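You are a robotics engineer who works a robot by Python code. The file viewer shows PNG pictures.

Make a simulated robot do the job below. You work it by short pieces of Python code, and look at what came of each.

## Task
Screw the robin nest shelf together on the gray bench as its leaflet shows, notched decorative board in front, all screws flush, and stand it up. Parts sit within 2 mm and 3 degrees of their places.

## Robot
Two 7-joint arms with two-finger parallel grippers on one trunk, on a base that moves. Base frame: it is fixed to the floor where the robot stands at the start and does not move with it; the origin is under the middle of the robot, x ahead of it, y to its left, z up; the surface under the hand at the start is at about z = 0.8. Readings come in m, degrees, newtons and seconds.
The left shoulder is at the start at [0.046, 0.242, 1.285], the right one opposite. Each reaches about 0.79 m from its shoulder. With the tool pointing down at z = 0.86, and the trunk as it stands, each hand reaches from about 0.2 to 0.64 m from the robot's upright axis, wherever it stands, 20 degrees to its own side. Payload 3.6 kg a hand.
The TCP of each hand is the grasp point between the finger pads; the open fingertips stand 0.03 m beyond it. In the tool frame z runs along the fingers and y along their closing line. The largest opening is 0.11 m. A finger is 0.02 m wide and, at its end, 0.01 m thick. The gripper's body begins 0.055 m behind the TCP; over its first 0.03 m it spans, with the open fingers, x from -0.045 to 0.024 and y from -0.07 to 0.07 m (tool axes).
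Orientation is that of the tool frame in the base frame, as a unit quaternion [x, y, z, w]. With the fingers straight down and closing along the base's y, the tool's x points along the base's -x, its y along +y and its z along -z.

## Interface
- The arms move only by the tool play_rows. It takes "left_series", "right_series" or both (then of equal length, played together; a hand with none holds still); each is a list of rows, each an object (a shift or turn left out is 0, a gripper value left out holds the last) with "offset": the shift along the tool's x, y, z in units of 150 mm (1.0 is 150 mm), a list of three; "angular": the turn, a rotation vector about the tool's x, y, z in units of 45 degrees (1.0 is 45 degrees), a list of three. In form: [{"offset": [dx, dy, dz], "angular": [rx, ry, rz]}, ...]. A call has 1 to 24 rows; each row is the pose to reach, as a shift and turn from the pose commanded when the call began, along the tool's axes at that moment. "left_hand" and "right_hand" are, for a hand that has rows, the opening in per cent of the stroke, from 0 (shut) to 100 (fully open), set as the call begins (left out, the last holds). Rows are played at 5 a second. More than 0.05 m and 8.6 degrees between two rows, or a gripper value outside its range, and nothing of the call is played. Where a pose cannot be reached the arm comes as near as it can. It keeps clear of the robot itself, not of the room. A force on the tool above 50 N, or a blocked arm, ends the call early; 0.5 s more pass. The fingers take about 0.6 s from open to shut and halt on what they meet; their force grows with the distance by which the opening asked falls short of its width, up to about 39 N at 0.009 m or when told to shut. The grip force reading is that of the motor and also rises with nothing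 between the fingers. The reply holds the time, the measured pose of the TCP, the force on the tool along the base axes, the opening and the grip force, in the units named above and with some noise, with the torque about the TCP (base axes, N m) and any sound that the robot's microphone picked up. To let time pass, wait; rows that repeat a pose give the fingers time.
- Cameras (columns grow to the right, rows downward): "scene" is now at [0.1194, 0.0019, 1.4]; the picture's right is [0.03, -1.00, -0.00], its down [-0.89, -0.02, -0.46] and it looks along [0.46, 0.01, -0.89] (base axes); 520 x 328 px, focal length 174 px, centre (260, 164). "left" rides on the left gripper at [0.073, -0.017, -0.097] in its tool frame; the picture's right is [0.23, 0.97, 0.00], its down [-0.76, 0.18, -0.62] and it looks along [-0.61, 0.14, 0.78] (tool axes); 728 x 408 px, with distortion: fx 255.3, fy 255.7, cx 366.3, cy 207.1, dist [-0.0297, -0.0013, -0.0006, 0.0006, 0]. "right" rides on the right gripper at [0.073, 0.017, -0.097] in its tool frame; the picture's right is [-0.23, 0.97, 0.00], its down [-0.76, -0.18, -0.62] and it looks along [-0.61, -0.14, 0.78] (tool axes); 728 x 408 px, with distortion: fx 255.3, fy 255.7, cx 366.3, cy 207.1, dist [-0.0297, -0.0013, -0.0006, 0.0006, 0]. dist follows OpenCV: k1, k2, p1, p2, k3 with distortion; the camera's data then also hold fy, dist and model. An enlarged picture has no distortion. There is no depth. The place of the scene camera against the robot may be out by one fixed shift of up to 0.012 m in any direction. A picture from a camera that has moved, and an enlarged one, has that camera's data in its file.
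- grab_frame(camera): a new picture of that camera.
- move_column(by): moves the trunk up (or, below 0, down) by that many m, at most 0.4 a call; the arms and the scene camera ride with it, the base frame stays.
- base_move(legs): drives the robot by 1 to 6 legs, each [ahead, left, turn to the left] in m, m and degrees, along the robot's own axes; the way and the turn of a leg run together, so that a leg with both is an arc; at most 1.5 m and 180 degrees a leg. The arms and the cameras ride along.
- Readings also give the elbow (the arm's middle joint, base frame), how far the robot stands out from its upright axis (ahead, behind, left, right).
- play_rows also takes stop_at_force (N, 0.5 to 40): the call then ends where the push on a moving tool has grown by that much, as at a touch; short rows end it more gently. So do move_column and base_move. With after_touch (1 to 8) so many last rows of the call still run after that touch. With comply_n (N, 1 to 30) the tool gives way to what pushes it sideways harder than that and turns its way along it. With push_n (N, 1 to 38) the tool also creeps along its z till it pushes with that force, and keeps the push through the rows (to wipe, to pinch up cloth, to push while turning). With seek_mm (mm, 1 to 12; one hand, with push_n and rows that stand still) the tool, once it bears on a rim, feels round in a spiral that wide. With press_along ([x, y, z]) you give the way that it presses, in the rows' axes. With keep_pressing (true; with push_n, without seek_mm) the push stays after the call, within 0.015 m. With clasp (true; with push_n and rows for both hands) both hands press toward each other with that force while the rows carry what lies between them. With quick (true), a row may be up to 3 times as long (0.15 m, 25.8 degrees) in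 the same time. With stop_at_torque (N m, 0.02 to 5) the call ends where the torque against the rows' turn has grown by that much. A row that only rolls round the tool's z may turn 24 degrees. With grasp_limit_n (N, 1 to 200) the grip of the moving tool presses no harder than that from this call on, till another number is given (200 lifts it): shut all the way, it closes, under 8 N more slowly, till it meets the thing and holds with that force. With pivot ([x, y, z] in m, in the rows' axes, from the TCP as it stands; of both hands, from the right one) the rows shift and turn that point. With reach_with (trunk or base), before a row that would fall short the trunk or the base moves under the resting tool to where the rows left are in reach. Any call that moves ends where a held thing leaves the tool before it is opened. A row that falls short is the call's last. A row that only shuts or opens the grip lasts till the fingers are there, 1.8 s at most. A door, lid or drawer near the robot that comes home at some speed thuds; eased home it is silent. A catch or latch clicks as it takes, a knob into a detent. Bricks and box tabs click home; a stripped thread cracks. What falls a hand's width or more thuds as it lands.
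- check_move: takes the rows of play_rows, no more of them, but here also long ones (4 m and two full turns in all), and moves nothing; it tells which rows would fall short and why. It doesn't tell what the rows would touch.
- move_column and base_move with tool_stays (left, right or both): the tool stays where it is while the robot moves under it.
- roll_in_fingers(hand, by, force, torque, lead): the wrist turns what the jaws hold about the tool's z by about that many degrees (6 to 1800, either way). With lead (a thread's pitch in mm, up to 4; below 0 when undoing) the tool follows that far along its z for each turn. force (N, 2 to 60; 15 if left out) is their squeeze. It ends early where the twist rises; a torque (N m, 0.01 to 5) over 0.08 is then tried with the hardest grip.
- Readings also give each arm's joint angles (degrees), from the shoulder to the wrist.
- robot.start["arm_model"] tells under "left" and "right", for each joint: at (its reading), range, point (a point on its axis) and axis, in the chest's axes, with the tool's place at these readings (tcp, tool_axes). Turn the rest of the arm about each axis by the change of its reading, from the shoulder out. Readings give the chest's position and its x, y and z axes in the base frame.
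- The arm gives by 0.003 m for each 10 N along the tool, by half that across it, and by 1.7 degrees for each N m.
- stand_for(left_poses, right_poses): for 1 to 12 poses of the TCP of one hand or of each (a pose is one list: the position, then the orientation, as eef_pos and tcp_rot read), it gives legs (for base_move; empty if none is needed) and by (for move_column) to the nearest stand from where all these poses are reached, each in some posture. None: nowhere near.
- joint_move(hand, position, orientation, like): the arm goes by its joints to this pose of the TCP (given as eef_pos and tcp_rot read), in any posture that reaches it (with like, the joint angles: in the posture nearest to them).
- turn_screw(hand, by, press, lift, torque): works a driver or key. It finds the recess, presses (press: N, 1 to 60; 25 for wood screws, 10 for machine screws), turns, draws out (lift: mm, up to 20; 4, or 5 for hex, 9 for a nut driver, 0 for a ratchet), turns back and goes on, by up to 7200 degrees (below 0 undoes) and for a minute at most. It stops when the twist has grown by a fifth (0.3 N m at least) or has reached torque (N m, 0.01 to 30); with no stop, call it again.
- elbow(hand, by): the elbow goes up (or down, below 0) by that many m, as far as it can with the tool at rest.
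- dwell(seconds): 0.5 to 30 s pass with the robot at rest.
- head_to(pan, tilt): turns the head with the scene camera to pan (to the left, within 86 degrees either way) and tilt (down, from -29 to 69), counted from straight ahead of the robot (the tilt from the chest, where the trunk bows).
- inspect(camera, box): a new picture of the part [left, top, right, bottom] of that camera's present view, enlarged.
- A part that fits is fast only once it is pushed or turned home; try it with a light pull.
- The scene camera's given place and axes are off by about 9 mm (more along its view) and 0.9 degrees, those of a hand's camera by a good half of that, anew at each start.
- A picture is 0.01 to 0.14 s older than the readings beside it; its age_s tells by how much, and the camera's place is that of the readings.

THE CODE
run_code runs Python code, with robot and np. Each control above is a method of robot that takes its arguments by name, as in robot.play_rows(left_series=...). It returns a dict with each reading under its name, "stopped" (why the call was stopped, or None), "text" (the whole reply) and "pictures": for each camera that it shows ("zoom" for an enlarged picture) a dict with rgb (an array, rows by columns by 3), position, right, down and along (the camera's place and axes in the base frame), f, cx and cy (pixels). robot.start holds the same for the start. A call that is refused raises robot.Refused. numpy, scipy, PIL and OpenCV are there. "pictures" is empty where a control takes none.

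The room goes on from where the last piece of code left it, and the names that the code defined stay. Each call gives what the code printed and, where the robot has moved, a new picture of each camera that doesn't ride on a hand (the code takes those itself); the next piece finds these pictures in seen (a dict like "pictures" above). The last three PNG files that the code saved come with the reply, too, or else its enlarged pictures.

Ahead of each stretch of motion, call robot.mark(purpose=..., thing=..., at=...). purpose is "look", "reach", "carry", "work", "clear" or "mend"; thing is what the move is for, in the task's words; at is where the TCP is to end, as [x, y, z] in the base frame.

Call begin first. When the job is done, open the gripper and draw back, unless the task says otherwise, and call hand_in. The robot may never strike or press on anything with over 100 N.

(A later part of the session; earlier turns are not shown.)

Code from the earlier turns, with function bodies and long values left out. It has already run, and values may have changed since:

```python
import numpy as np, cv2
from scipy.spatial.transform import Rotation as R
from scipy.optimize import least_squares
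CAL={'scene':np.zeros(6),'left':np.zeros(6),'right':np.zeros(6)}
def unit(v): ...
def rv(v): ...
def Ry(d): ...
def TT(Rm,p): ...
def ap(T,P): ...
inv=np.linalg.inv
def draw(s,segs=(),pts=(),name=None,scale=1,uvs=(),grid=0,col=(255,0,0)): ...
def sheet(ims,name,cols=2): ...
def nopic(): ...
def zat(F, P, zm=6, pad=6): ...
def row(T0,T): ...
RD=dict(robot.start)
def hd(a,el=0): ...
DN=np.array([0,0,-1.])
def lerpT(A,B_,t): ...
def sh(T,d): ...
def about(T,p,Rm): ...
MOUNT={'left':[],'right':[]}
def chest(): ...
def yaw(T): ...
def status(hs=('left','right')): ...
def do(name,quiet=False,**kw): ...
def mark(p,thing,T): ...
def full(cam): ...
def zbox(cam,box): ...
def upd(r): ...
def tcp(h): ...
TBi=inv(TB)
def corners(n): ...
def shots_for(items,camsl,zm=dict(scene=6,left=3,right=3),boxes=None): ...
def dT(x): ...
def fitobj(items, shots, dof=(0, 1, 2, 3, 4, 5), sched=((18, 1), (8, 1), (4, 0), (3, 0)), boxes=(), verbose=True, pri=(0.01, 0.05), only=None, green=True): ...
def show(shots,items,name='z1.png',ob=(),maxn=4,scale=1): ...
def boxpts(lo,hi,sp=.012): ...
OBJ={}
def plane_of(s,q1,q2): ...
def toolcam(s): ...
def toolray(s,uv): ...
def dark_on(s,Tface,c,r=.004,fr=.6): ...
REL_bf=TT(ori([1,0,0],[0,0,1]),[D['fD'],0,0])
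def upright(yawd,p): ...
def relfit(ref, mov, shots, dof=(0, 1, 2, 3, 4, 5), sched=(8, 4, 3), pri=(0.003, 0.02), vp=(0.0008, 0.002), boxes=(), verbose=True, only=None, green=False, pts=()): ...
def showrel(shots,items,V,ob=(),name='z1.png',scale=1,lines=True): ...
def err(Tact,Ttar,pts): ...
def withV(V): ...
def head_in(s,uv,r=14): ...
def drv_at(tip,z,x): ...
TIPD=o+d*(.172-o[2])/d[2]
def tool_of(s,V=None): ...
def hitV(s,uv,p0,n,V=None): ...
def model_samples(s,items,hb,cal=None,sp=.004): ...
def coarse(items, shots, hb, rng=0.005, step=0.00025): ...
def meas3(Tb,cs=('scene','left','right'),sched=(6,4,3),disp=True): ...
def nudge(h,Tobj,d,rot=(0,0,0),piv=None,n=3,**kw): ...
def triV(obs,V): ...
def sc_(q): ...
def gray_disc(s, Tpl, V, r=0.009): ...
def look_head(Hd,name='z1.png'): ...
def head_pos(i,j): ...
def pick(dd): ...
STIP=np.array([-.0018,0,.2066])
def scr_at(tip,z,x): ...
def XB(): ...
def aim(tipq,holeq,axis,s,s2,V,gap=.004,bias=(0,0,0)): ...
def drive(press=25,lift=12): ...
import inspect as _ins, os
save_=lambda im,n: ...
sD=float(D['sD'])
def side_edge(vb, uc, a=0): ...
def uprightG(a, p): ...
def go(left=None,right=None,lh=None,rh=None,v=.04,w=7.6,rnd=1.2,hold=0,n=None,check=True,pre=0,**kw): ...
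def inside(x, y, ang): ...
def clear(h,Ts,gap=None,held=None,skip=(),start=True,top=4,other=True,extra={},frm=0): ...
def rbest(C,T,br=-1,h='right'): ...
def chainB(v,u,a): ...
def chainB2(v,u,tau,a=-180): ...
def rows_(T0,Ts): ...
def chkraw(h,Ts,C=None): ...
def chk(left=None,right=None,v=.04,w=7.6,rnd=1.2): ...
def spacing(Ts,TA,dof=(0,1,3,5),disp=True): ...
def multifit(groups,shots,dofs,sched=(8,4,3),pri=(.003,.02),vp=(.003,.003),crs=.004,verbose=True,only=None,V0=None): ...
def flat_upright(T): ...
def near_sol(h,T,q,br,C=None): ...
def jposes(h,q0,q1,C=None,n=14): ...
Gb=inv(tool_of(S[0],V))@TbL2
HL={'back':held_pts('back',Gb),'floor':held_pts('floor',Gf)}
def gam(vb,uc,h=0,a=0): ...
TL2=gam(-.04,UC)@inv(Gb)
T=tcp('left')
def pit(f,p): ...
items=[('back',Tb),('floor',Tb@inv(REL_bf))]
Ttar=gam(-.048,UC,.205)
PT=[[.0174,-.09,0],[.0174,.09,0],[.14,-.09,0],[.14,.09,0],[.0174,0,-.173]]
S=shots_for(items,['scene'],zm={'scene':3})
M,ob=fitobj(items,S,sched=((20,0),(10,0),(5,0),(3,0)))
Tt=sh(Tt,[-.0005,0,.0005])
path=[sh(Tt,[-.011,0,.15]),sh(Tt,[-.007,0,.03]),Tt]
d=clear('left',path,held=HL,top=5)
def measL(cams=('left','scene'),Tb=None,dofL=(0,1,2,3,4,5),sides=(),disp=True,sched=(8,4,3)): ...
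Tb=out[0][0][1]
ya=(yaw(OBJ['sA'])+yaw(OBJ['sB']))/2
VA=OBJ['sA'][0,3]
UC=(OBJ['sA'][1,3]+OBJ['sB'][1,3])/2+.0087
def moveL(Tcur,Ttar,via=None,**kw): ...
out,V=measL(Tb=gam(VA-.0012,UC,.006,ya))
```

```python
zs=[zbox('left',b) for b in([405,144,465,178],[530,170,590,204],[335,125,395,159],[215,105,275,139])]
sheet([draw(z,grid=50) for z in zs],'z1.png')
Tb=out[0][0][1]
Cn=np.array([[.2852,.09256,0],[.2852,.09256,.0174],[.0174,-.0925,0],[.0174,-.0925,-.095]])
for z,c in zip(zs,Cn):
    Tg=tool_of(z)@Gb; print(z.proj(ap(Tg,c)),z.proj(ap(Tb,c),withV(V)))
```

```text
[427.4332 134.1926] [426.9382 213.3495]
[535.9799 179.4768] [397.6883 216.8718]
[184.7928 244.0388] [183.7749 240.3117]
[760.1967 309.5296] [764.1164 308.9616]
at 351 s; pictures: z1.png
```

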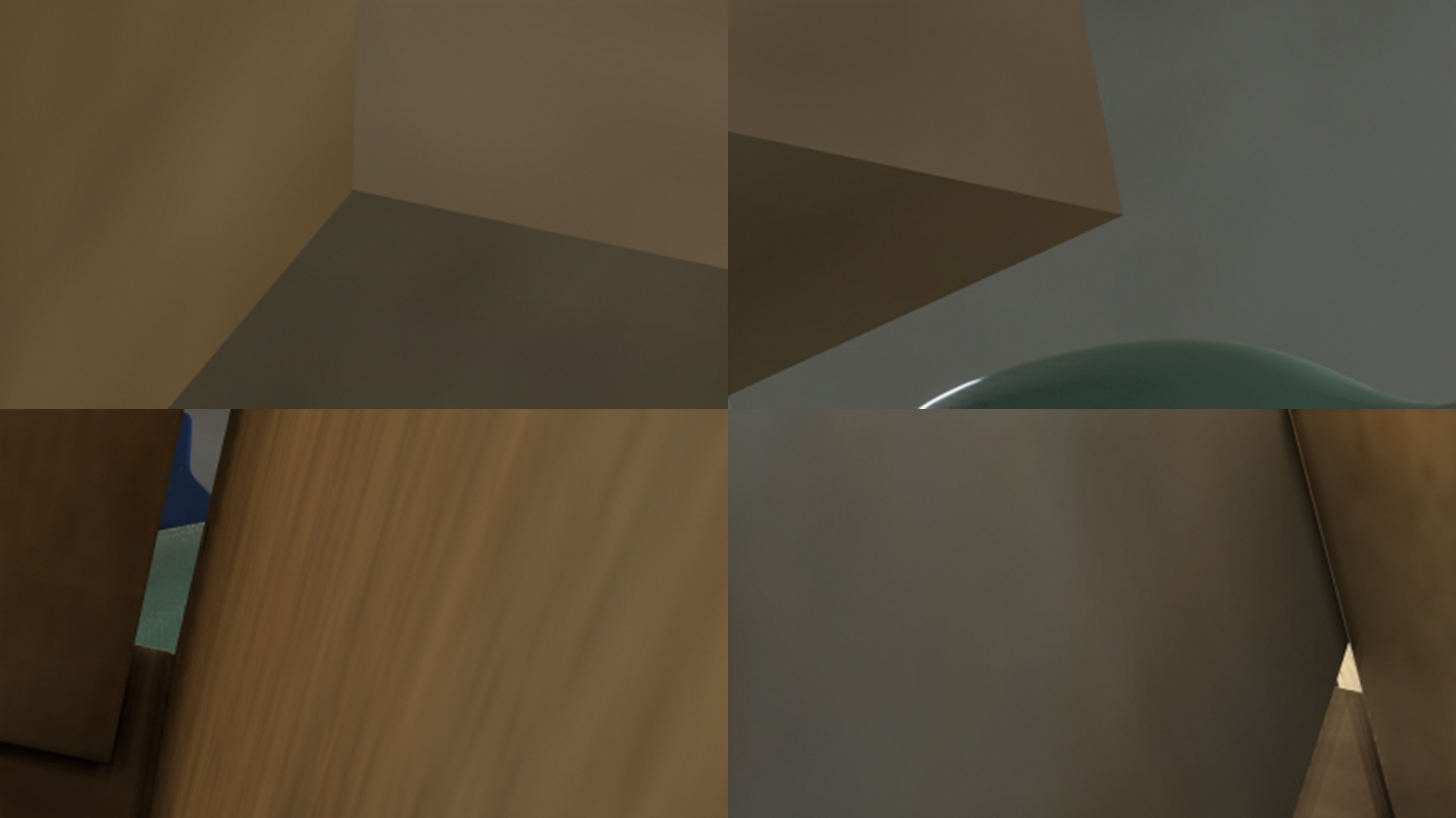

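```python
H_,W_=.2852,.09256
PTS=[(zs[0],[H_,W_,0],(353,190),.3),(zs[1],[H_,W_,.0174],(395,213),.1),(zs[2],[.0174,-.0925,0],(174,245),1)]
LNS=[(zs[3],[.0174,-.0925,0],[.0174,-.0925,-.17],(622,281),1),(zs[0],[H_,W_,0],[H_,-W_,0],(355,0),.3),(zs[0],[H_,W_,0],[0,W_,0],(168,408),.3),(zs[1],[H_,W_,.0174],[0,W_,.0174],(0,394),.1),(zs[2],[0,-W_,0],[H_,-W_,0],(231,0),1)]
CL0=inv(Gb)@toolcam(zs[0])
def pn(x):
    Cm=CL0@dT(x); o=[]
    for z,P,uv,w in PTS:
        q=ap(inv(Cm),P); n=z.norm(np.array([uv],float))[0]; o+=list((q[:2]/q[2]-n[:2]/n[2])*z.f*w)
    for z,A,B_,uv,w in LNS:
        nn=unit(np.cross(ap(inv(Cm),A),ap(inv(Cm),B_))); o.append(unit(z.norm(np.array([uv],float))[0])@nn*z.f*w)
    return np.r_[o,x[:3]/.002,x[3:]/.004]
o=least_squares(pn,np.zeros(6),x_scale=.001); print((o.x*1e3).round(2),o.fun.round(1)); CL=CL0@dT(o.x); print(CL[:3,3])
def sides_in_L(TA,TB_,dofs=((0,1,5),(0,1)),disp=True,sched=(8,4,3),common=True):
    # everything in the bench frame; the camera floats, the L rides with it
    grp=[[('sA',TA)],[('sB',TB_)]]; S=shots_for(grp[0]+grp[1],['left'],zm={'left':3})
    F=full('left'); t,Rm=S[0].pose(); 
    return S
def measS(Tb0,sched=(8,4,3),dofs=((),()),disp=True,extra=()):
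    grp=[[('sA',OBJ['sA'])],[('sB',OBJ['sB'])]]
    S=[zbox('left',b) for b in([205,5,375,100],[205,75,375,170],[125,190,295,285],[215,190,385,285])]
    t,Rm=S[0].pose(); C0=Tb0@CL; c=CAL['left']; V0=np.r_[S[0].R.T@(C0[:3,3]-S[0].t),R.from_matrix(S[0].R.T@C0[:3,:3]).as_rotvec()]
    c0=c.copy(); CAL['left']=V0
    try:
        out,ob,V=multifit(grp,S,dofs,sched=sched,crs=.003,vp=(.002,.005)); t,Rm=S[0].pose(withV(V)); Tb=TT(Rm,t)@inv(CL)
        if disp: showrel(S,sum(out,[])+[('back',Tb),('floor',Tb@inv(REL_bf))],V,ob)
    finally: CAL['left']=c0
    for G,sg in((out[0],-1),(out[1],1)):
        n,Ts=G[0]; print(n,'off mm',[((ap(inv(Tb),ap(Ts,[x,y,.0087]))-[x+.0174,sg*.08385,-y])*1e3).round(1).tolist() for x,y in((0,0),(0,sD),(.0326,0),(.0976,0))])
    return Tb,out
TbS,o2=measS(Tb)
```

```text
[ 0.22 -0.27 -1.37 -1.2   3.44 -1.91] [-0.1 -0.2 -0.1  0.4  0.4 -0.1  0.2 -0.1 -0.   0.2  0.3  0.1 -0.1 -0.7 -0.3  0.9 -0.5]
[ 0.3086  0.1093 -0.0107]
multi 191 med mm 0.08 inl 1.00 {'left': [-0.9, -0.1, -1.5, -2.6, -0.9, 3.4]}
sA off mm [[0.2, -1.4, -5.3], [0.4, -1.2, -5.3], [0.2, -1.3, -5.2], [0.2, -1.1, -5.0]]
sB off mm [[1.5, -1.1, -4.9], [1.7, -0.9, -4.9], [1.5, -1.0, -4.8], [1.5, -0.7, -4.6]]
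at 351 s; pictures: z1.png
```

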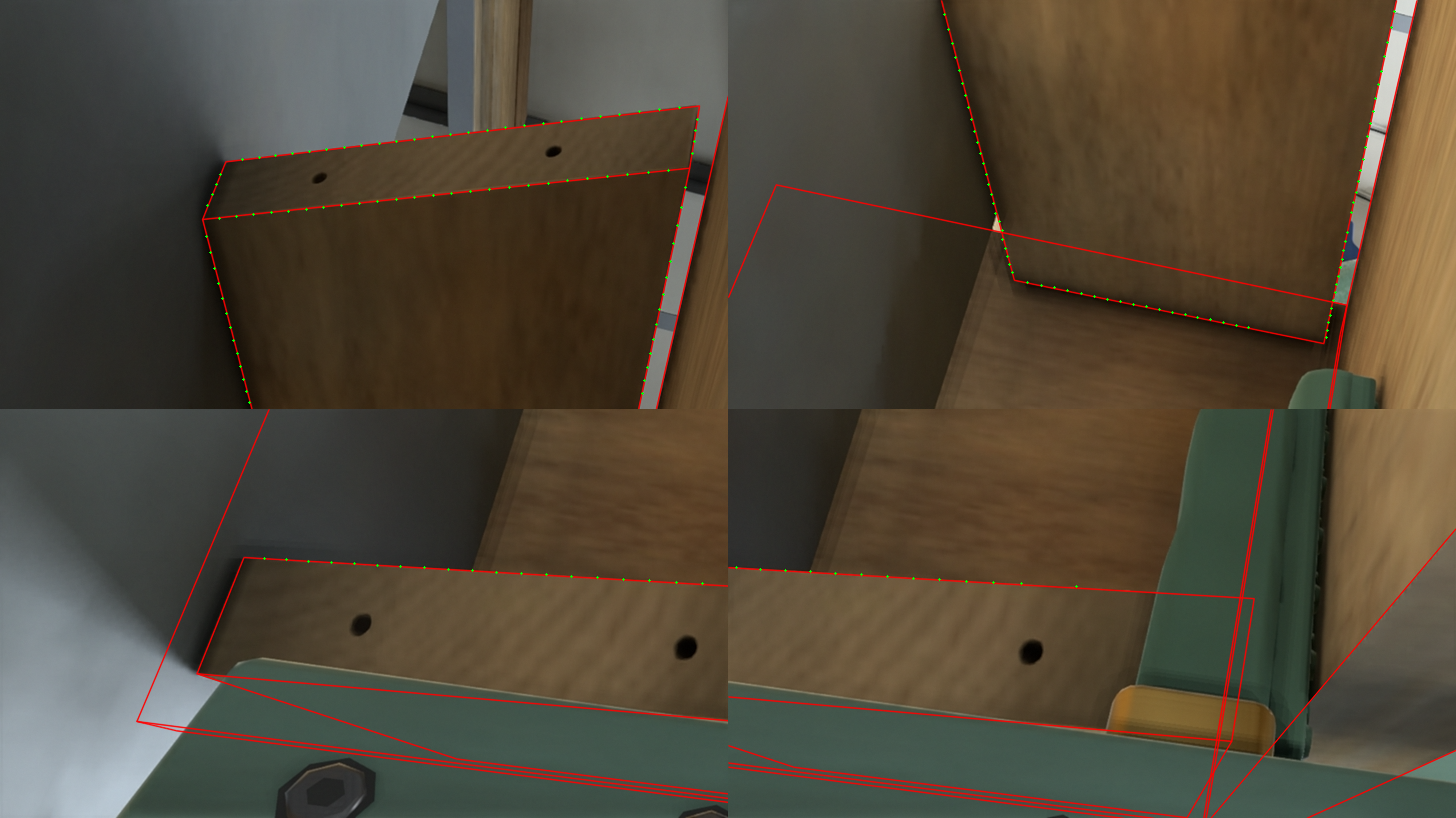

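```python
T=tcp('left'); mark('work','side boards',sh(T,[.02,0,0]))
go(left=[sh(T,[0,-.0014,-.0015])],n=3,check=False)
TbS,o2=measS(sh(TbS,[0,-.0012,-.0015]),disp=False); status(['left']); nopic()
```

```text
multi 188 med mm 0.07 inl 0.99 {'left': [0.7, 0.8, 0.0, -0.7, 1.0, 2.4]}
sA off mm [[0.5, -0.9, -5.1], [0.8, -0.4, -5.1], [0.5, -0.8, -5.0], [0.5, -0.7, -4.9]]
sB off mm [[1.8, -0.6, -4.3], [2.1, -0.2, -4.3], [1.8, -0.5, -4.2], [1.8, -0.2, -4.0]]
l p [0.1418 0.5967 0.109 ] z [-0.501 -0.865  0.004] x [ 0.865 -0.501 -0.004] F [ 1.6  0.9 -6. ] M [ 0.4  -0.55 -0.01] gap 0.0174 38.9 q [ 54  36 -72  63 -65 113 -60]
at 352 s; pictures: scene, n.png
```

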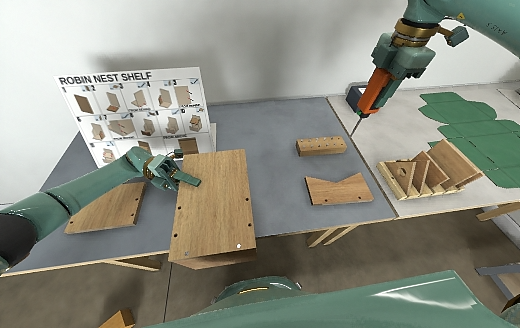

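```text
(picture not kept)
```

```python
T=tcp('left'); d1=np.array([0,-.0008,-.001]); ex=hd(ya)
robot.play_rows(left_series=[row(T,sh(T,d1)),row(T,sh(T,d1)),row(T,sh(T,d1+.002*ex)),row(T,sh(T,d1+.004*ex)),row(T,sh(T,d1+.0055*ex))]); r=do('dwell',seconds=.5) if False else upd({'left_eef_pos':RD['left_eef_pos']})
def push_model(vb):
    for n in('sA','sB'): OBJ[n]=sh(OBJ[n],[max(0,vb-OBJ[n][0,3]),0,0])
push_model(VA+.005)
TbS,o2=measS(gam(VA+.005,UC,.0035,ya),dofs=((),(0,1))); 
```

```text
multi 176 med mm 0.05 inl 0.95 {'left': [-1.4, -1.7, -0.0, -2.6, 3.2, -0.8]}
sA off mm [[-0.0, 0.7, -3.0], [0.3, 0.8, -3.0], [-0.0, 0.7, -2.9], [-0.0, 0.7, -2.7]]
sB off mm [[0.2, 0.4, -2.8], [0.5, 0.5, -2.8], [0.2, 0.5, -2.7], [0.2, 0.7, -2.5]]
at 353 s; pictures: scene, z1.png
```

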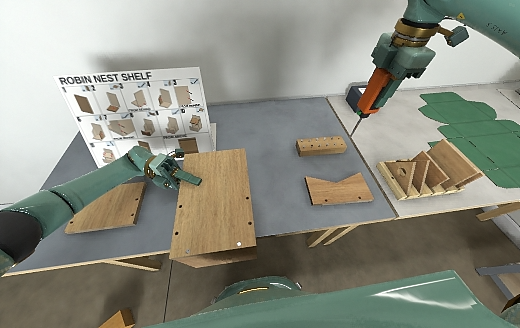

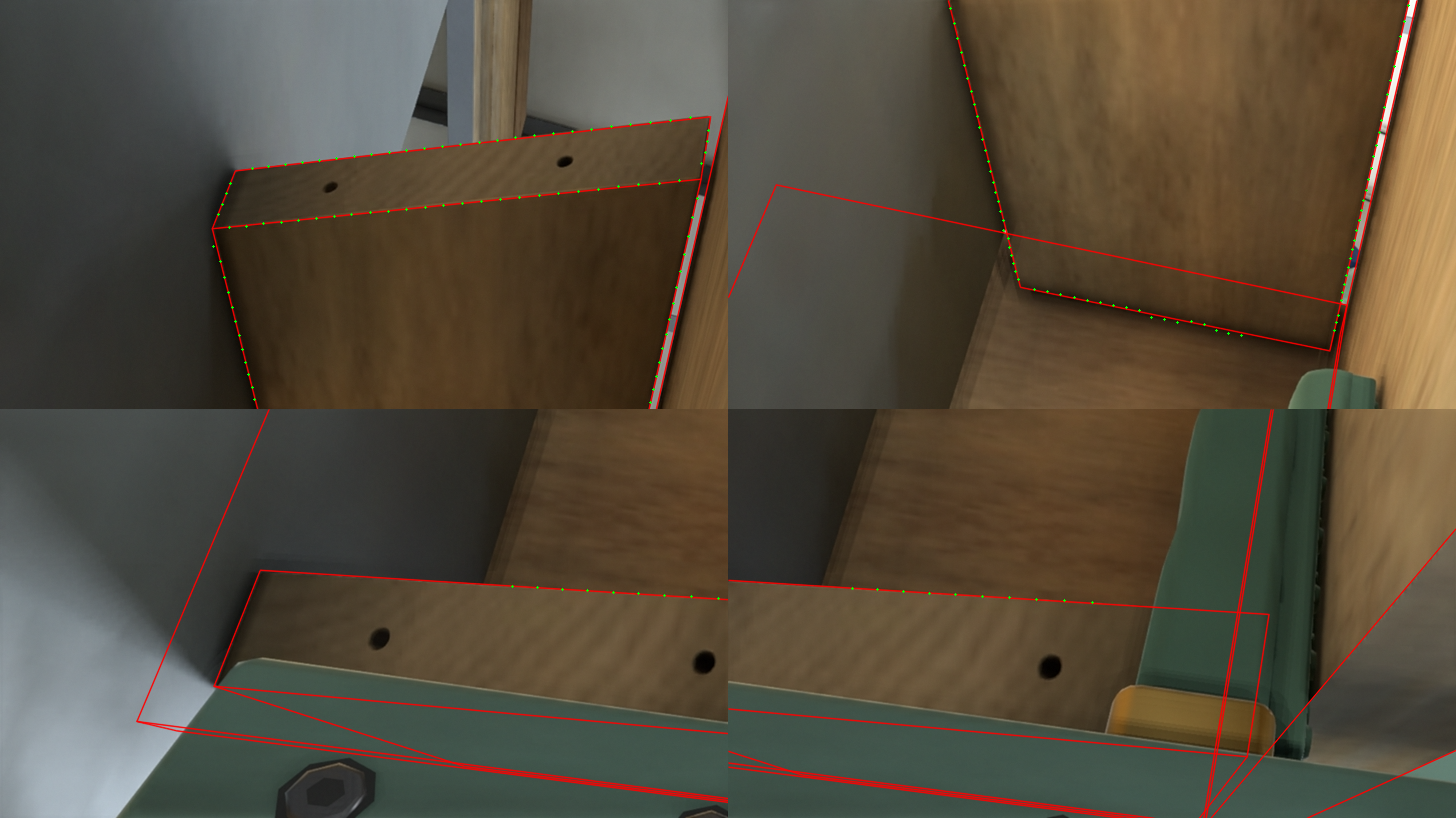

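```python
MOUNT['left'].pop()
T=tcp('left'); d1=np.array([0,.0006,0]); ds=[-.0015,-.0015,0,.003,.006,.009,.012,.0145,.0155]
r=do('play_rows',left_series=[row(T,sh(T,d1+x*ex)) for x in ds]); status(['left'])
push_model(VA+.0205); OBJ['sA']=side_edge(VA+.0205,UC-.08385,ya); OBJ['sB']=side_edge(VA+.0205,UC+.08385,ya)
TbS,o2=measS(gam(VA+.0205,UC,.003,ya),dofs=((),(0,1)))
```

```text
l p [0.1623 0.5969 0.1091] z [-0.497 -0.868  0.001] x [ 0.868 -0.497 -0.003] F [ 0.  -0.2 -4.6] M [ 0.39 -0.61 -0.06] gap 0.0174 38.6 q [ 57  32 -74  56 -67 118 -64]
multi 190 med mm 0.18 inl 0.94 {'left': [-0.0, -0.0, -0.0, 0.0, -0.0, -0.0]}
sA off mm [[-0.1, 0.1, -3.0], [-0.1, 0.1, -3.0], [-0.1, 0.0, -3.0], [-0.1, 0.0, -3.0]]
sB off mm [[0.4, 0.1, -3.0], [0.4, 0.1, -3.0], [0.4, 0.0, -3.0], [0.4, 0.0, -3.0]]
at 355 s; pictures: scene, z1.png
```

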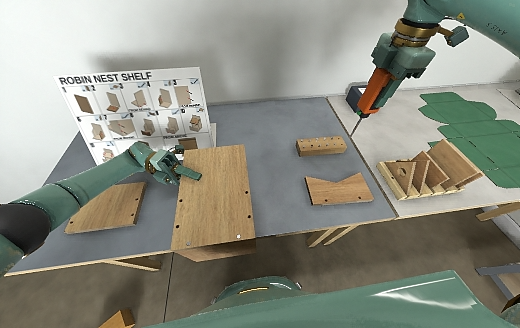

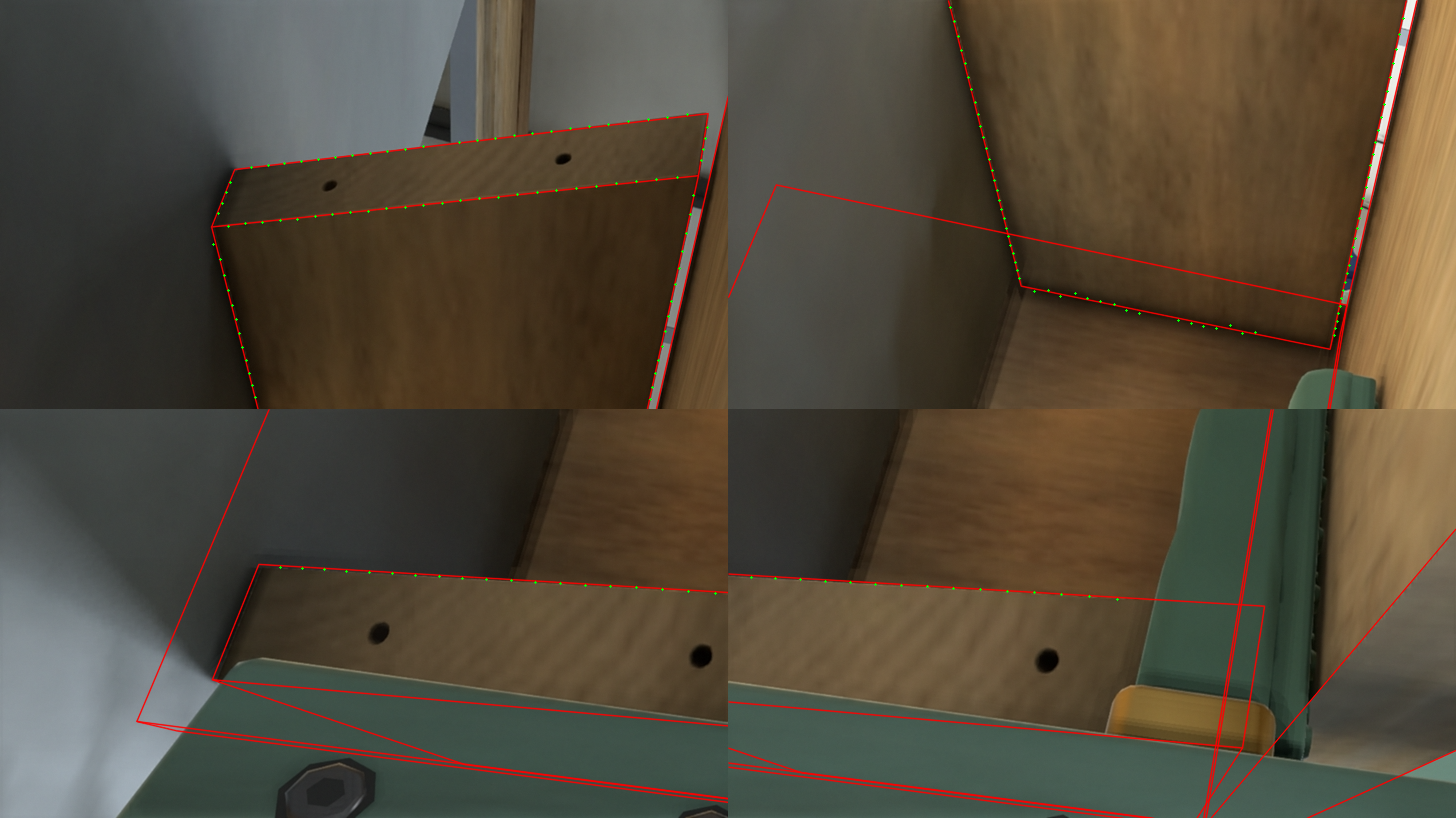

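```python
_ls=globals().get('_ls',least_squares)
def least_squares(f,x0,**k): return _ls(f,np.round(np.asarray(x0,float),9),**k)
TbS,o2=measS(gam(VA+.0205,UC,.003,ya),dofs=((),(0,1)),disp=False)
T=tcp('left'); T1=sh(T,[.0003,0,-.0028]); T2=about(sh(T,[.0004,0,-.0037]),T[:3,3],rv(np.radians([.6,-.95,0])))
mark('carry','back and floor',T2)
r=do('play_rows',left_series=[row(T,X) for X in(lerpT(T,T1,.5),T1,lerpT(T1,T2,.5),T2,T2,T2)]); status(['left']); print(TBi[:3,:3]@RD['left_mean force'])
TbS,o2=measS(gam(VA+.0205,UC,0,ya),dofs=((),(0,1)))
```

```text
multi 189 med mm 0.05 inl 0.96 {'left': [-0.2, 0.8, 0.5, 4.0, -0.3, 0.5]}
sA off mm [[-0.1, 0.6, -2.7], [-0.2, 0.6, -2.7], [-0.1, 0.5, -2.7], [-0.1, 0.2, -2.8]]
sB off mm [[0.9, 1.0, -2.8], [0.9, 0.9, -2.8], [0.9, 0.8, -2.8], [0.9, 0.5, -2.9]]
l p [0.1631 0.5964 0.1067] z [-0.496 -0.868  0.002] x [ 0.868 -0.496  0.   ] F [ 0.5 -0.5  1.4] M [ 0.08 -0.07  0.01] gap 0.0174 39.0 q [ 57  31 -74  54 -68 119 -64]
[0.3202 0.6806 0.8   ]
multi 187 med mm 0.05 inl 0.96 {'left': [-0.2, -0.2, 1.4, 3.6, -1.3, 1.9]}
sA off mm [[0.5, 1.8, 0.6], [0.3, 1.8, 0.6], [0.5, 1.6, 0.5], [0.5, 1.4, 0.4]]
sB off mm [[1.6, 1.6, 0.7], [1.4, 1.7, 0.7], [1.6, 1.5, 0.6], [1.6, 1.2, 0.5]]
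at 356 s; pictures: scene, z1.png
```

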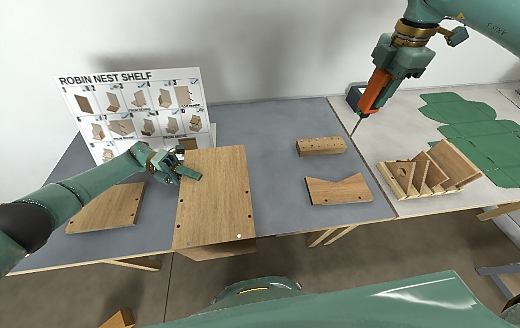

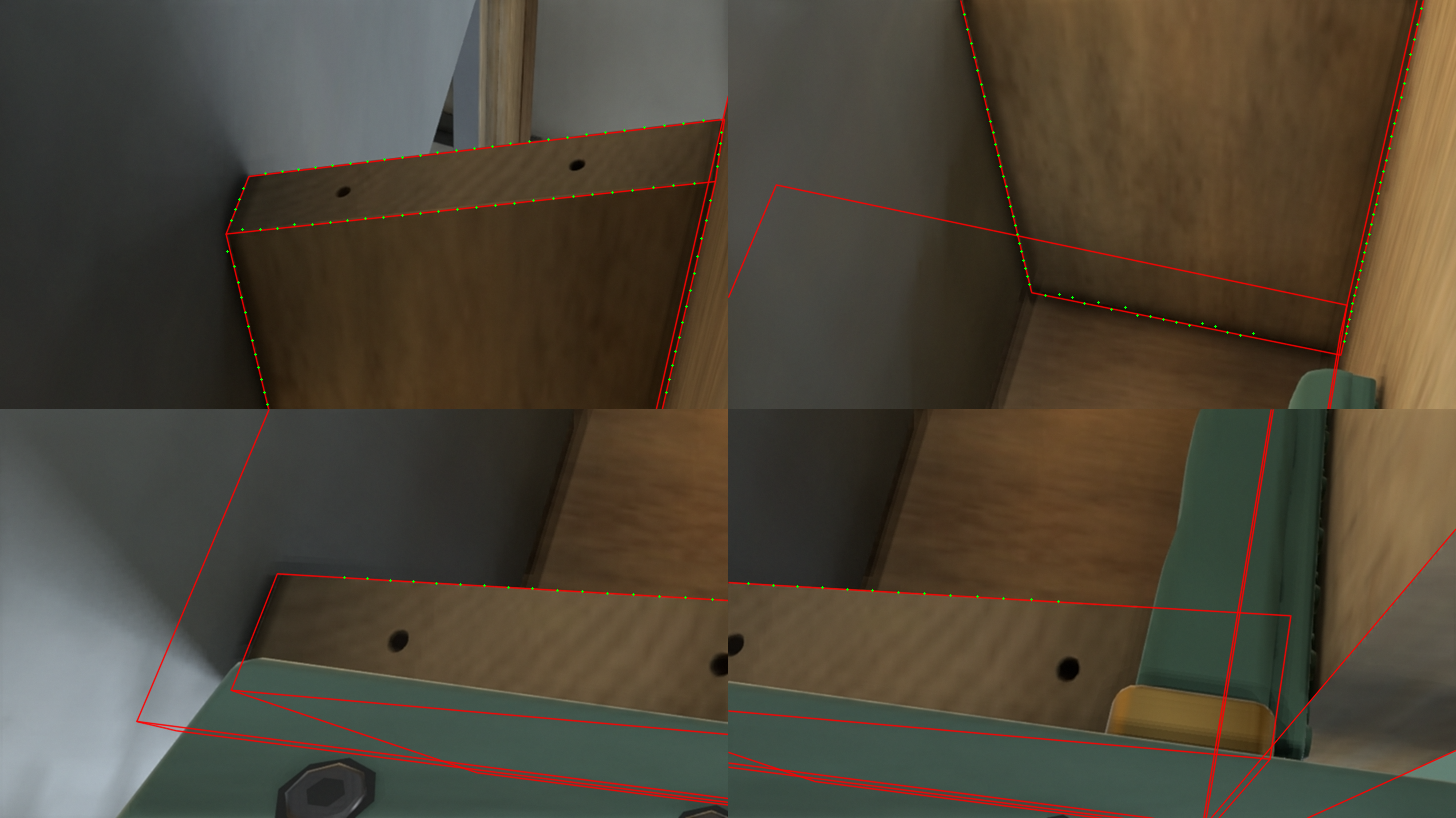

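```python
OBJ['back']=gam(VA+.0205,UC,0,ya); OBJ['floor']=OBJ['back']@inv(REL_bf)
Hd=head_pos(0,5); Tp=drv_at(Hd+[0,0,.024],DN,hd(270))
mark('reach','screw',Tp); go(right=[sh(Tp,[-.005,-.015,.02]),Tp],v=.03); status(['right'])
dd,q=look_head(Hd)
```

```text
r p [0.2824 0.2206 0.2387] z [ 0.006 -0.    -1.   ] x [-0.002 -1.     0.   ] F [-0.3  0.7 -2.6] M [-0.02 -0.01  0.02] gap 0.0421 39.1 q [  92   39  -78   84  126 -121   -4]
head [0.2847 0.219  0.0426] q 1.00 tip-head mm [-1.   2.9 24.1]
at 358 s; pictures: scene, z1.png
```

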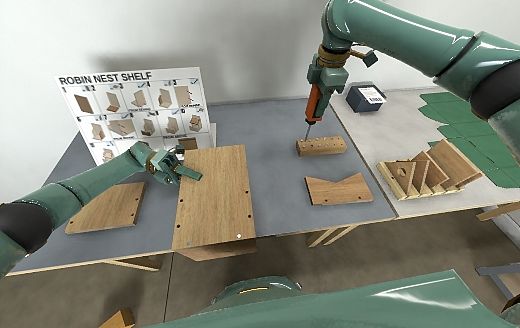

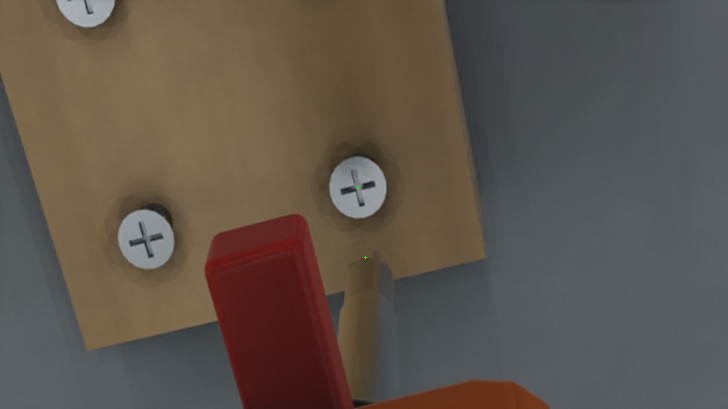

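```python
Fr=full('right'); s=zat(Fr,[ap(tcp('right'),TIPD)],zm=20); Pt=ap(tool_of(s),TIPD); print(s.proj(Pt),s.f, [s.proj(ap(tool_of(s),TIPD+d)) for d in([0,0,-.01],[0,0,-.025],[0,.001,0],[.001,0,0])])
Fs=full('scene'); s2=zat(Fs,[ap(tcp('right'),TIPD)],zm=14)
sheet([draw(s,uvs=[s.proj(Pt)]),draw(s2,scale=1.24)],'z1.png')
```

```text
[365.545  205.0148] 3548.6 [array([362.8765, 245.3674]), array([358.5432, 310.8944]), array([378.9618, 201.6097]), array([362.1765, 190.8389])]
at 358 s; pictures: z1.png
```

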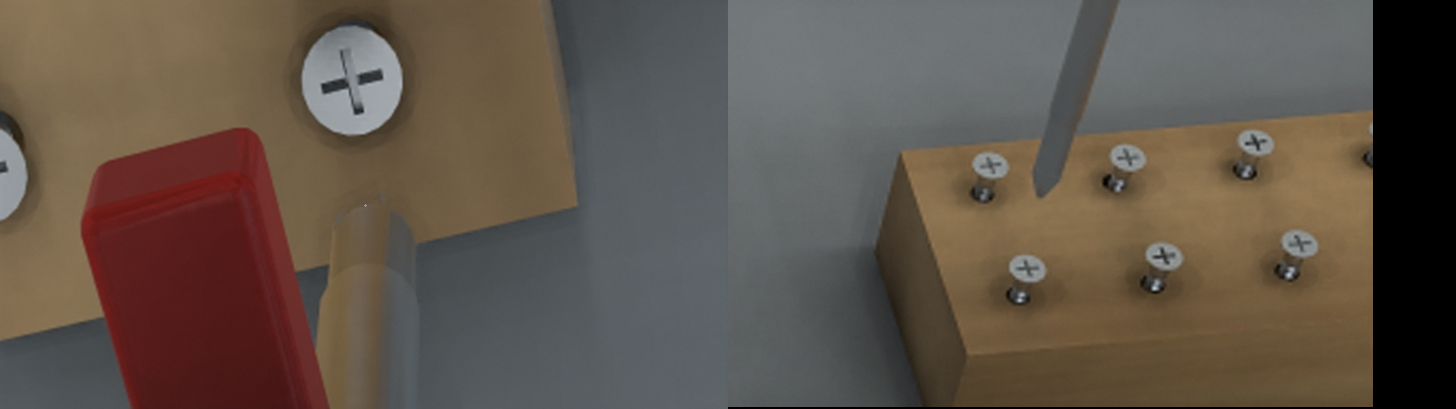

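```python
Tk=OBJ['block']; Sk=[zat(Fr,ap(Tk,corners('block')),zm=4),zat(Fs,ap(Tk,corners('block')),zm=6)]
o_,ob,Vk=multifit([[('block',Tk)]],Sk,[()],sched=(6,3),vp=(.0015,.002))
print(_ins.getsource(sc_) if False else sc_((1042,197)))
Ph,e=triV([(s,(352,81)),(s2,sc_((1027,268)))],Vk); print(Ph,e)
for ty in(205,215,225):
    Pt,e=triV([(s,(374,ty)),(s2,sc_((1042,197)))],Vk); print(ty,((Pt-Ph)*1e3).round(1),e,ap(inv(tool_of(s,Vk)),Pt).round(4))
nopic()
```

```text
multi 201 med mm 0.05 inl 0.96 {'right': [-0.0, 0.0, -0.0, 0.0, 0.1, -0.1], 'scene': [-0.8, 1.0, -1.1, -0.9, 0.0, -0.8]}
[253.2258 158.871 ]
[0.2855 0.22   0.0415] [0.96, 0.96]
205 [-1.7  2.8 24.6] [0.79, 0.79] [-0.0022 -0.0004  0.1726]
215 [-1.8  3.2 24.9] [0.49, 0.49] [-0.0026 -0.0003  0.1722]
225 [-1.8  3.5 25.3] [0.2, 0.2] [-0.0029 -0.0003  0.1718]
at 358 s; pictures: n.png
```

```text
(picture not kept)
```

```python
TIPD=np.array([-.002,0,.172]); r=pick(np.array([-.0016,.0031,.0245]))
```

```text
[turn_screw] t=386.3   turned: 0.0
moved [ 0.7  1.9 11. ] roll 0 t 27
r p [0.2857 0.22   0.2313] z [ 0.002 -0.009 -1.   ] x [-0.003 -1.     0.009] F [ 0.7  0.2 -2.5] M [-0.02 -0.01  0.02] gap 0.0421 38.7 q [  92   38  -79   82  125 -120   -5]
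at 386 s; pictures: scene, z1.png
```

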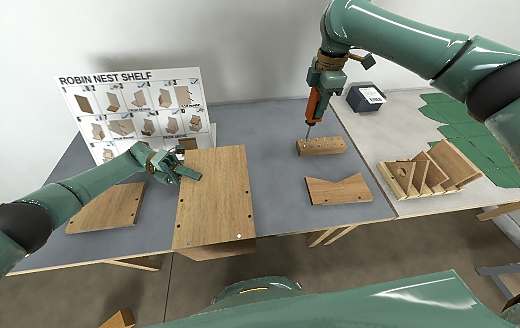

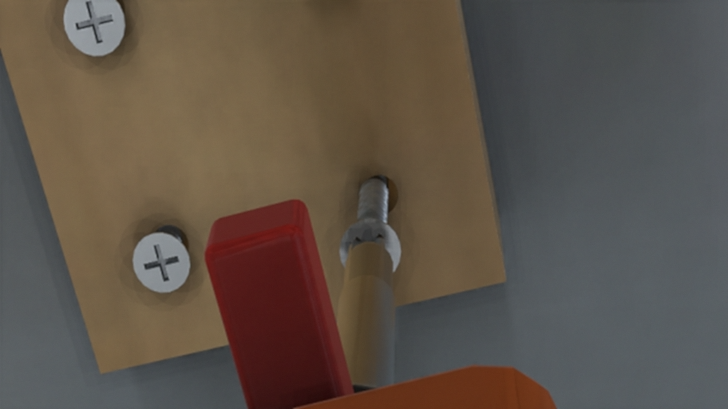

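```python
def hole(x,sg): return ap(OBJ['back'],[x,sg*.0836,.0174])
T=tcp('right'); Th=scr_at(hole(.115,-1)+[0,0,.02],DN,hd(270))
path=[sh(T,[0,0,.035]),sh(lerpT(T,Th,.45),[0,0,.06]),sh(Th,[0.01,-.02,.015]),Th]
print(chk(right=path)); print(rbest(chest(),Th)); DRVS={'drv':boxpts([-.022,-.021,-.05],[.022,.021,.065]),'bit':np.c_[np.full(20,-.002),np.zeros(20),np.linspace(.065,.208,20)]}
d=clear('right',path,held=DRVS,top=5,frm=.15); assert d>.012
mark('carry','screw',Th); go(right=path,v=.03); status()
Fr=full('right'); Fs=full('scene'); save_(Fr.rgb,'z2.png')
items=[('back',OBJ['back']),('floor',OBJ['floor']),('sA',OBJ['sA'])]
S=[zat(Fr,[ap(OBJ['back'],[x,-.0925,-.03])],zm=7) for x in(.02,.09,.16)]+[zat(Fs,[ap(tcp('right'),STIP)],zm=8)]
sheet([s.rgb for s in S],'z1.png')
```

```text
every row is in reach
[117, 16, -88, 109, 146, -110, 40] m18
clear r ['bit-back 19@1.00', 'bit-block 34@0.16', 'bit-sA 36@1.00', 'bit-sA2 36@1.00', 'bit-sA1 41@1.00']
l p [0.1626 0.5967 0.1066] z [-0.496 -0.869  0.002] x [ 0.869 -0.496  0.001] F [0.5 0.4 3.9] M [ 0.13 -0.11 -0.04] gap 0.0174 38.6 q [ 58  32 -75  54 -67 118 -64]
r p [0.0912 0.4467 0.3383] z [-0.    -0.003 -1.   ] x [-0.004 -1.     0.003] F [ 0.4  0.2 -3.7] M [0.02 0.   0.02] gap 0.0421 39.4 q [ 116   15  -86  109  147 -113   42]
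at 390 s; pictures: scene, z2.png, z1.png
```

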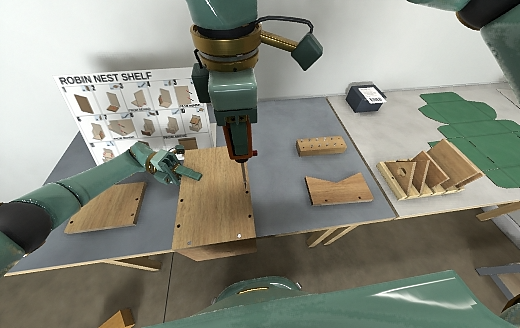

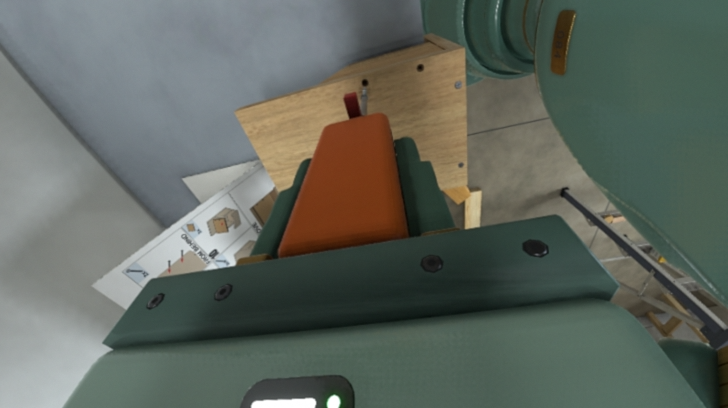

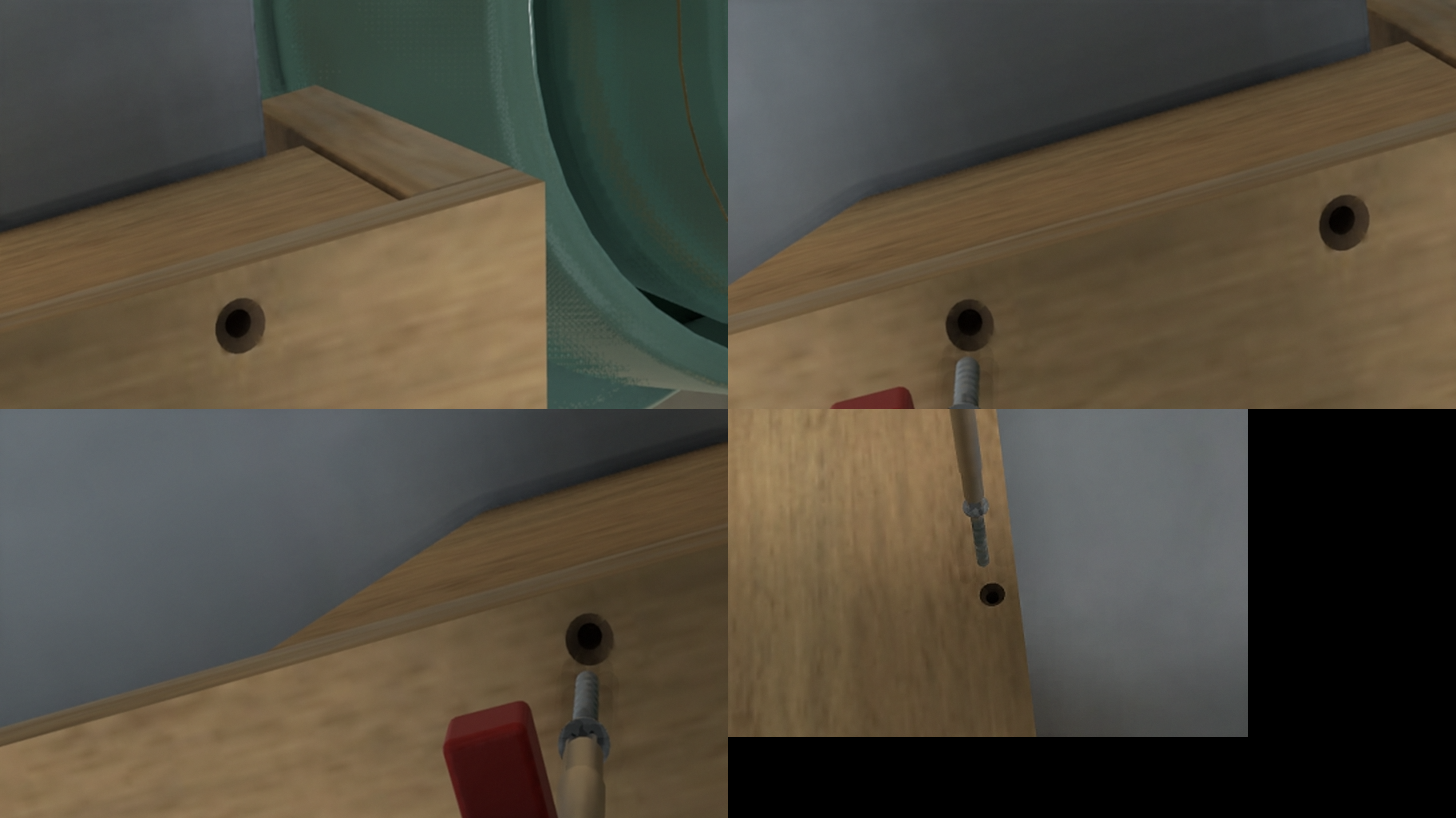

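```python
def relprint(Tb,n,Ts,sg): print(n,'off mm',[((ap(inv(Tb),ap(Ts,[x,y,.0087]))-[x+.0174,sg*.08385,-y])*1e3).round(1).tolist() for x,y in((0,0),(0,sD),(.0326,0),(.0976,0))])
def measR(n='sA',sg=-1,disp=True,dof=(0,1,5)):
    Fr=full('right'); Fs=full('scene'); Tb=OBJ['back']; L=[('back',Tb),('floor',OBJ['floor'])]
    S=[zat(Fr,[ap(Tb,[x,sg*.0925,-.03])],zm=7) for x in(.02,.09,.16,.25)]+[zat(Fr,[ap(Tb,[0,0,0])],zm=6)]
    out,ob,V=multifit([L,[(n,OBJ[n])]],S,[(),dof],sched=(10,5,3),vp=(.002,.003))
    relprint(Tb,n,out[1][0][1],sg)
    if disp: showrel(S[:4],sum(out,[]),V,ob)
    return out,V
o_,V=measR()
z=zat(full('right'),[ap(OBJ['back'],[.0174,-.0925,-.04])],zm=22); save_(z.rgb,'z2.png')
```

```text
multi 348 med mm 0.05 inl 0.96 {'right': [1.2, 2.0, 1.5, -3.6, -3.3, 2.8]}
sA off mm [[0.0, -0.2, -0.0], [0.0, -0.2, -0.0], [0.0, 0.3, -0.0], [0.0, 1.4, -0.0]]
at 390 s; pictures: z1.png, z2.png
```

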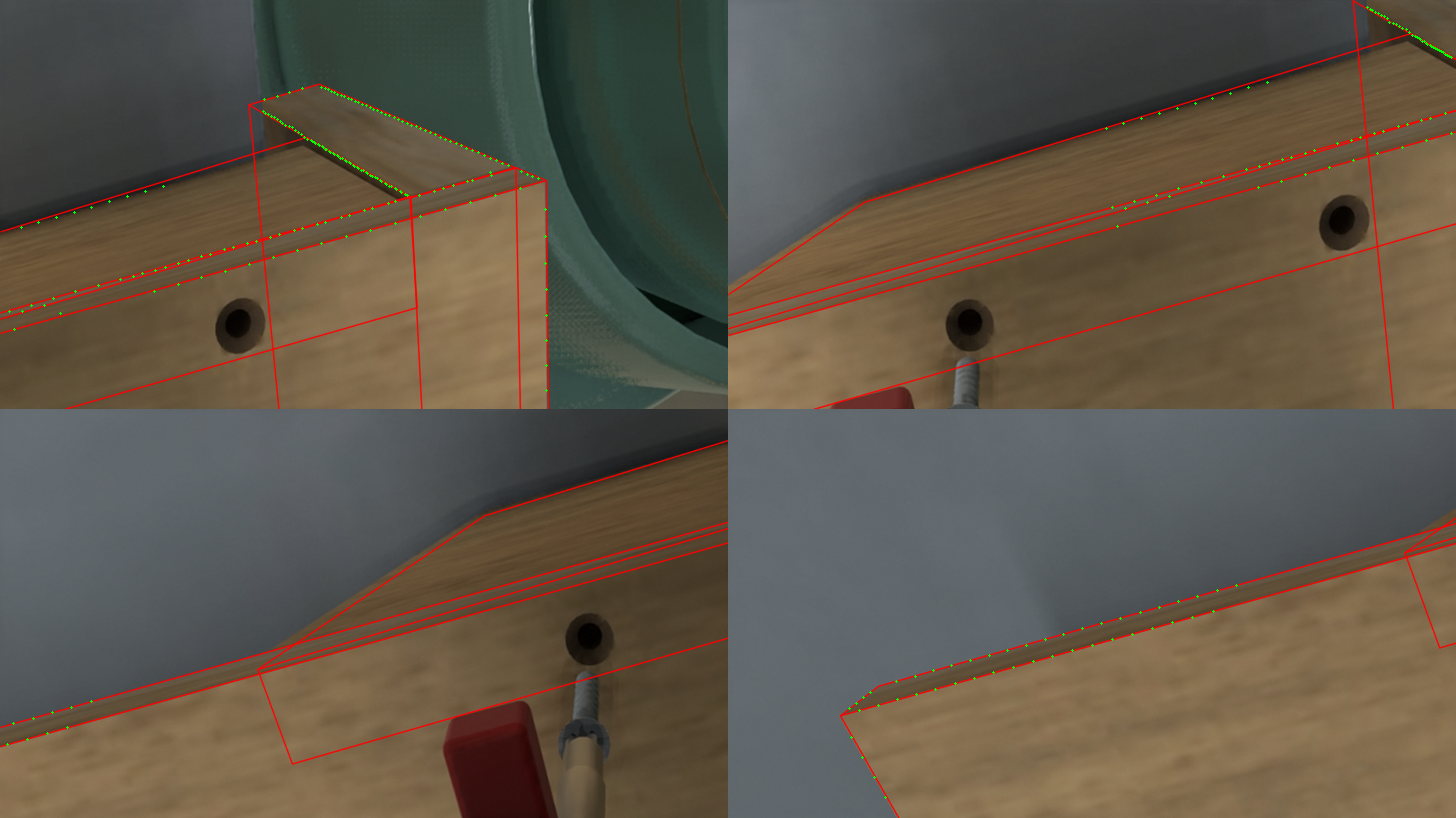

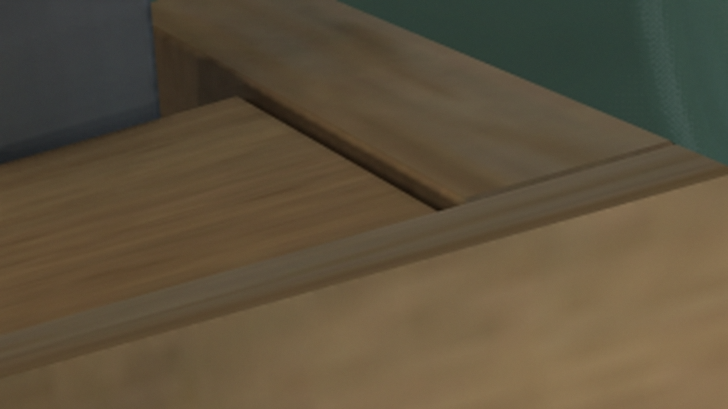

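```python
def Lview(cam='right',xs=(.02,.09,.16,.25),sg=-1,zm=7):
    Fr=full(cam); Tb=OBJ['back']; L=[('back',Tb),('floor',OBJ['floor'])]
    S=[zat(Fr,[ap(Tb,[x,sg*.0925,-.03])],zm=zm) for x in xs]+[zat(Fr,[ap(Tb,[0,0,0])],zm=zm-1)]
    out,ob,V=multifit([L],S,[()],sched=(8,4,3),vp=(.002,.003)); return Fr,S,V,ob
Fr,S,V,ob=Lview()
zc=[zat(Fr,[ap(OBJ['sA'],[x,sD,0])],zm=20) for x in(0,.122)]
showrel(zc+S[:1]+S[2:3],[('back',OBJ['back']),('floor',OBJ['floor']),('sA',OBJ['sA'])],V,ob)
sheet([z.rgb for z in zc],'z2.png')
```

```text
multi 102 med mm 0.02 inl 0.98 {'right': [-0.0, 0.5, -0.0, -0.6, -1.9, 3.1]}
at 390 s; pictures: z1.png, z2.png
```

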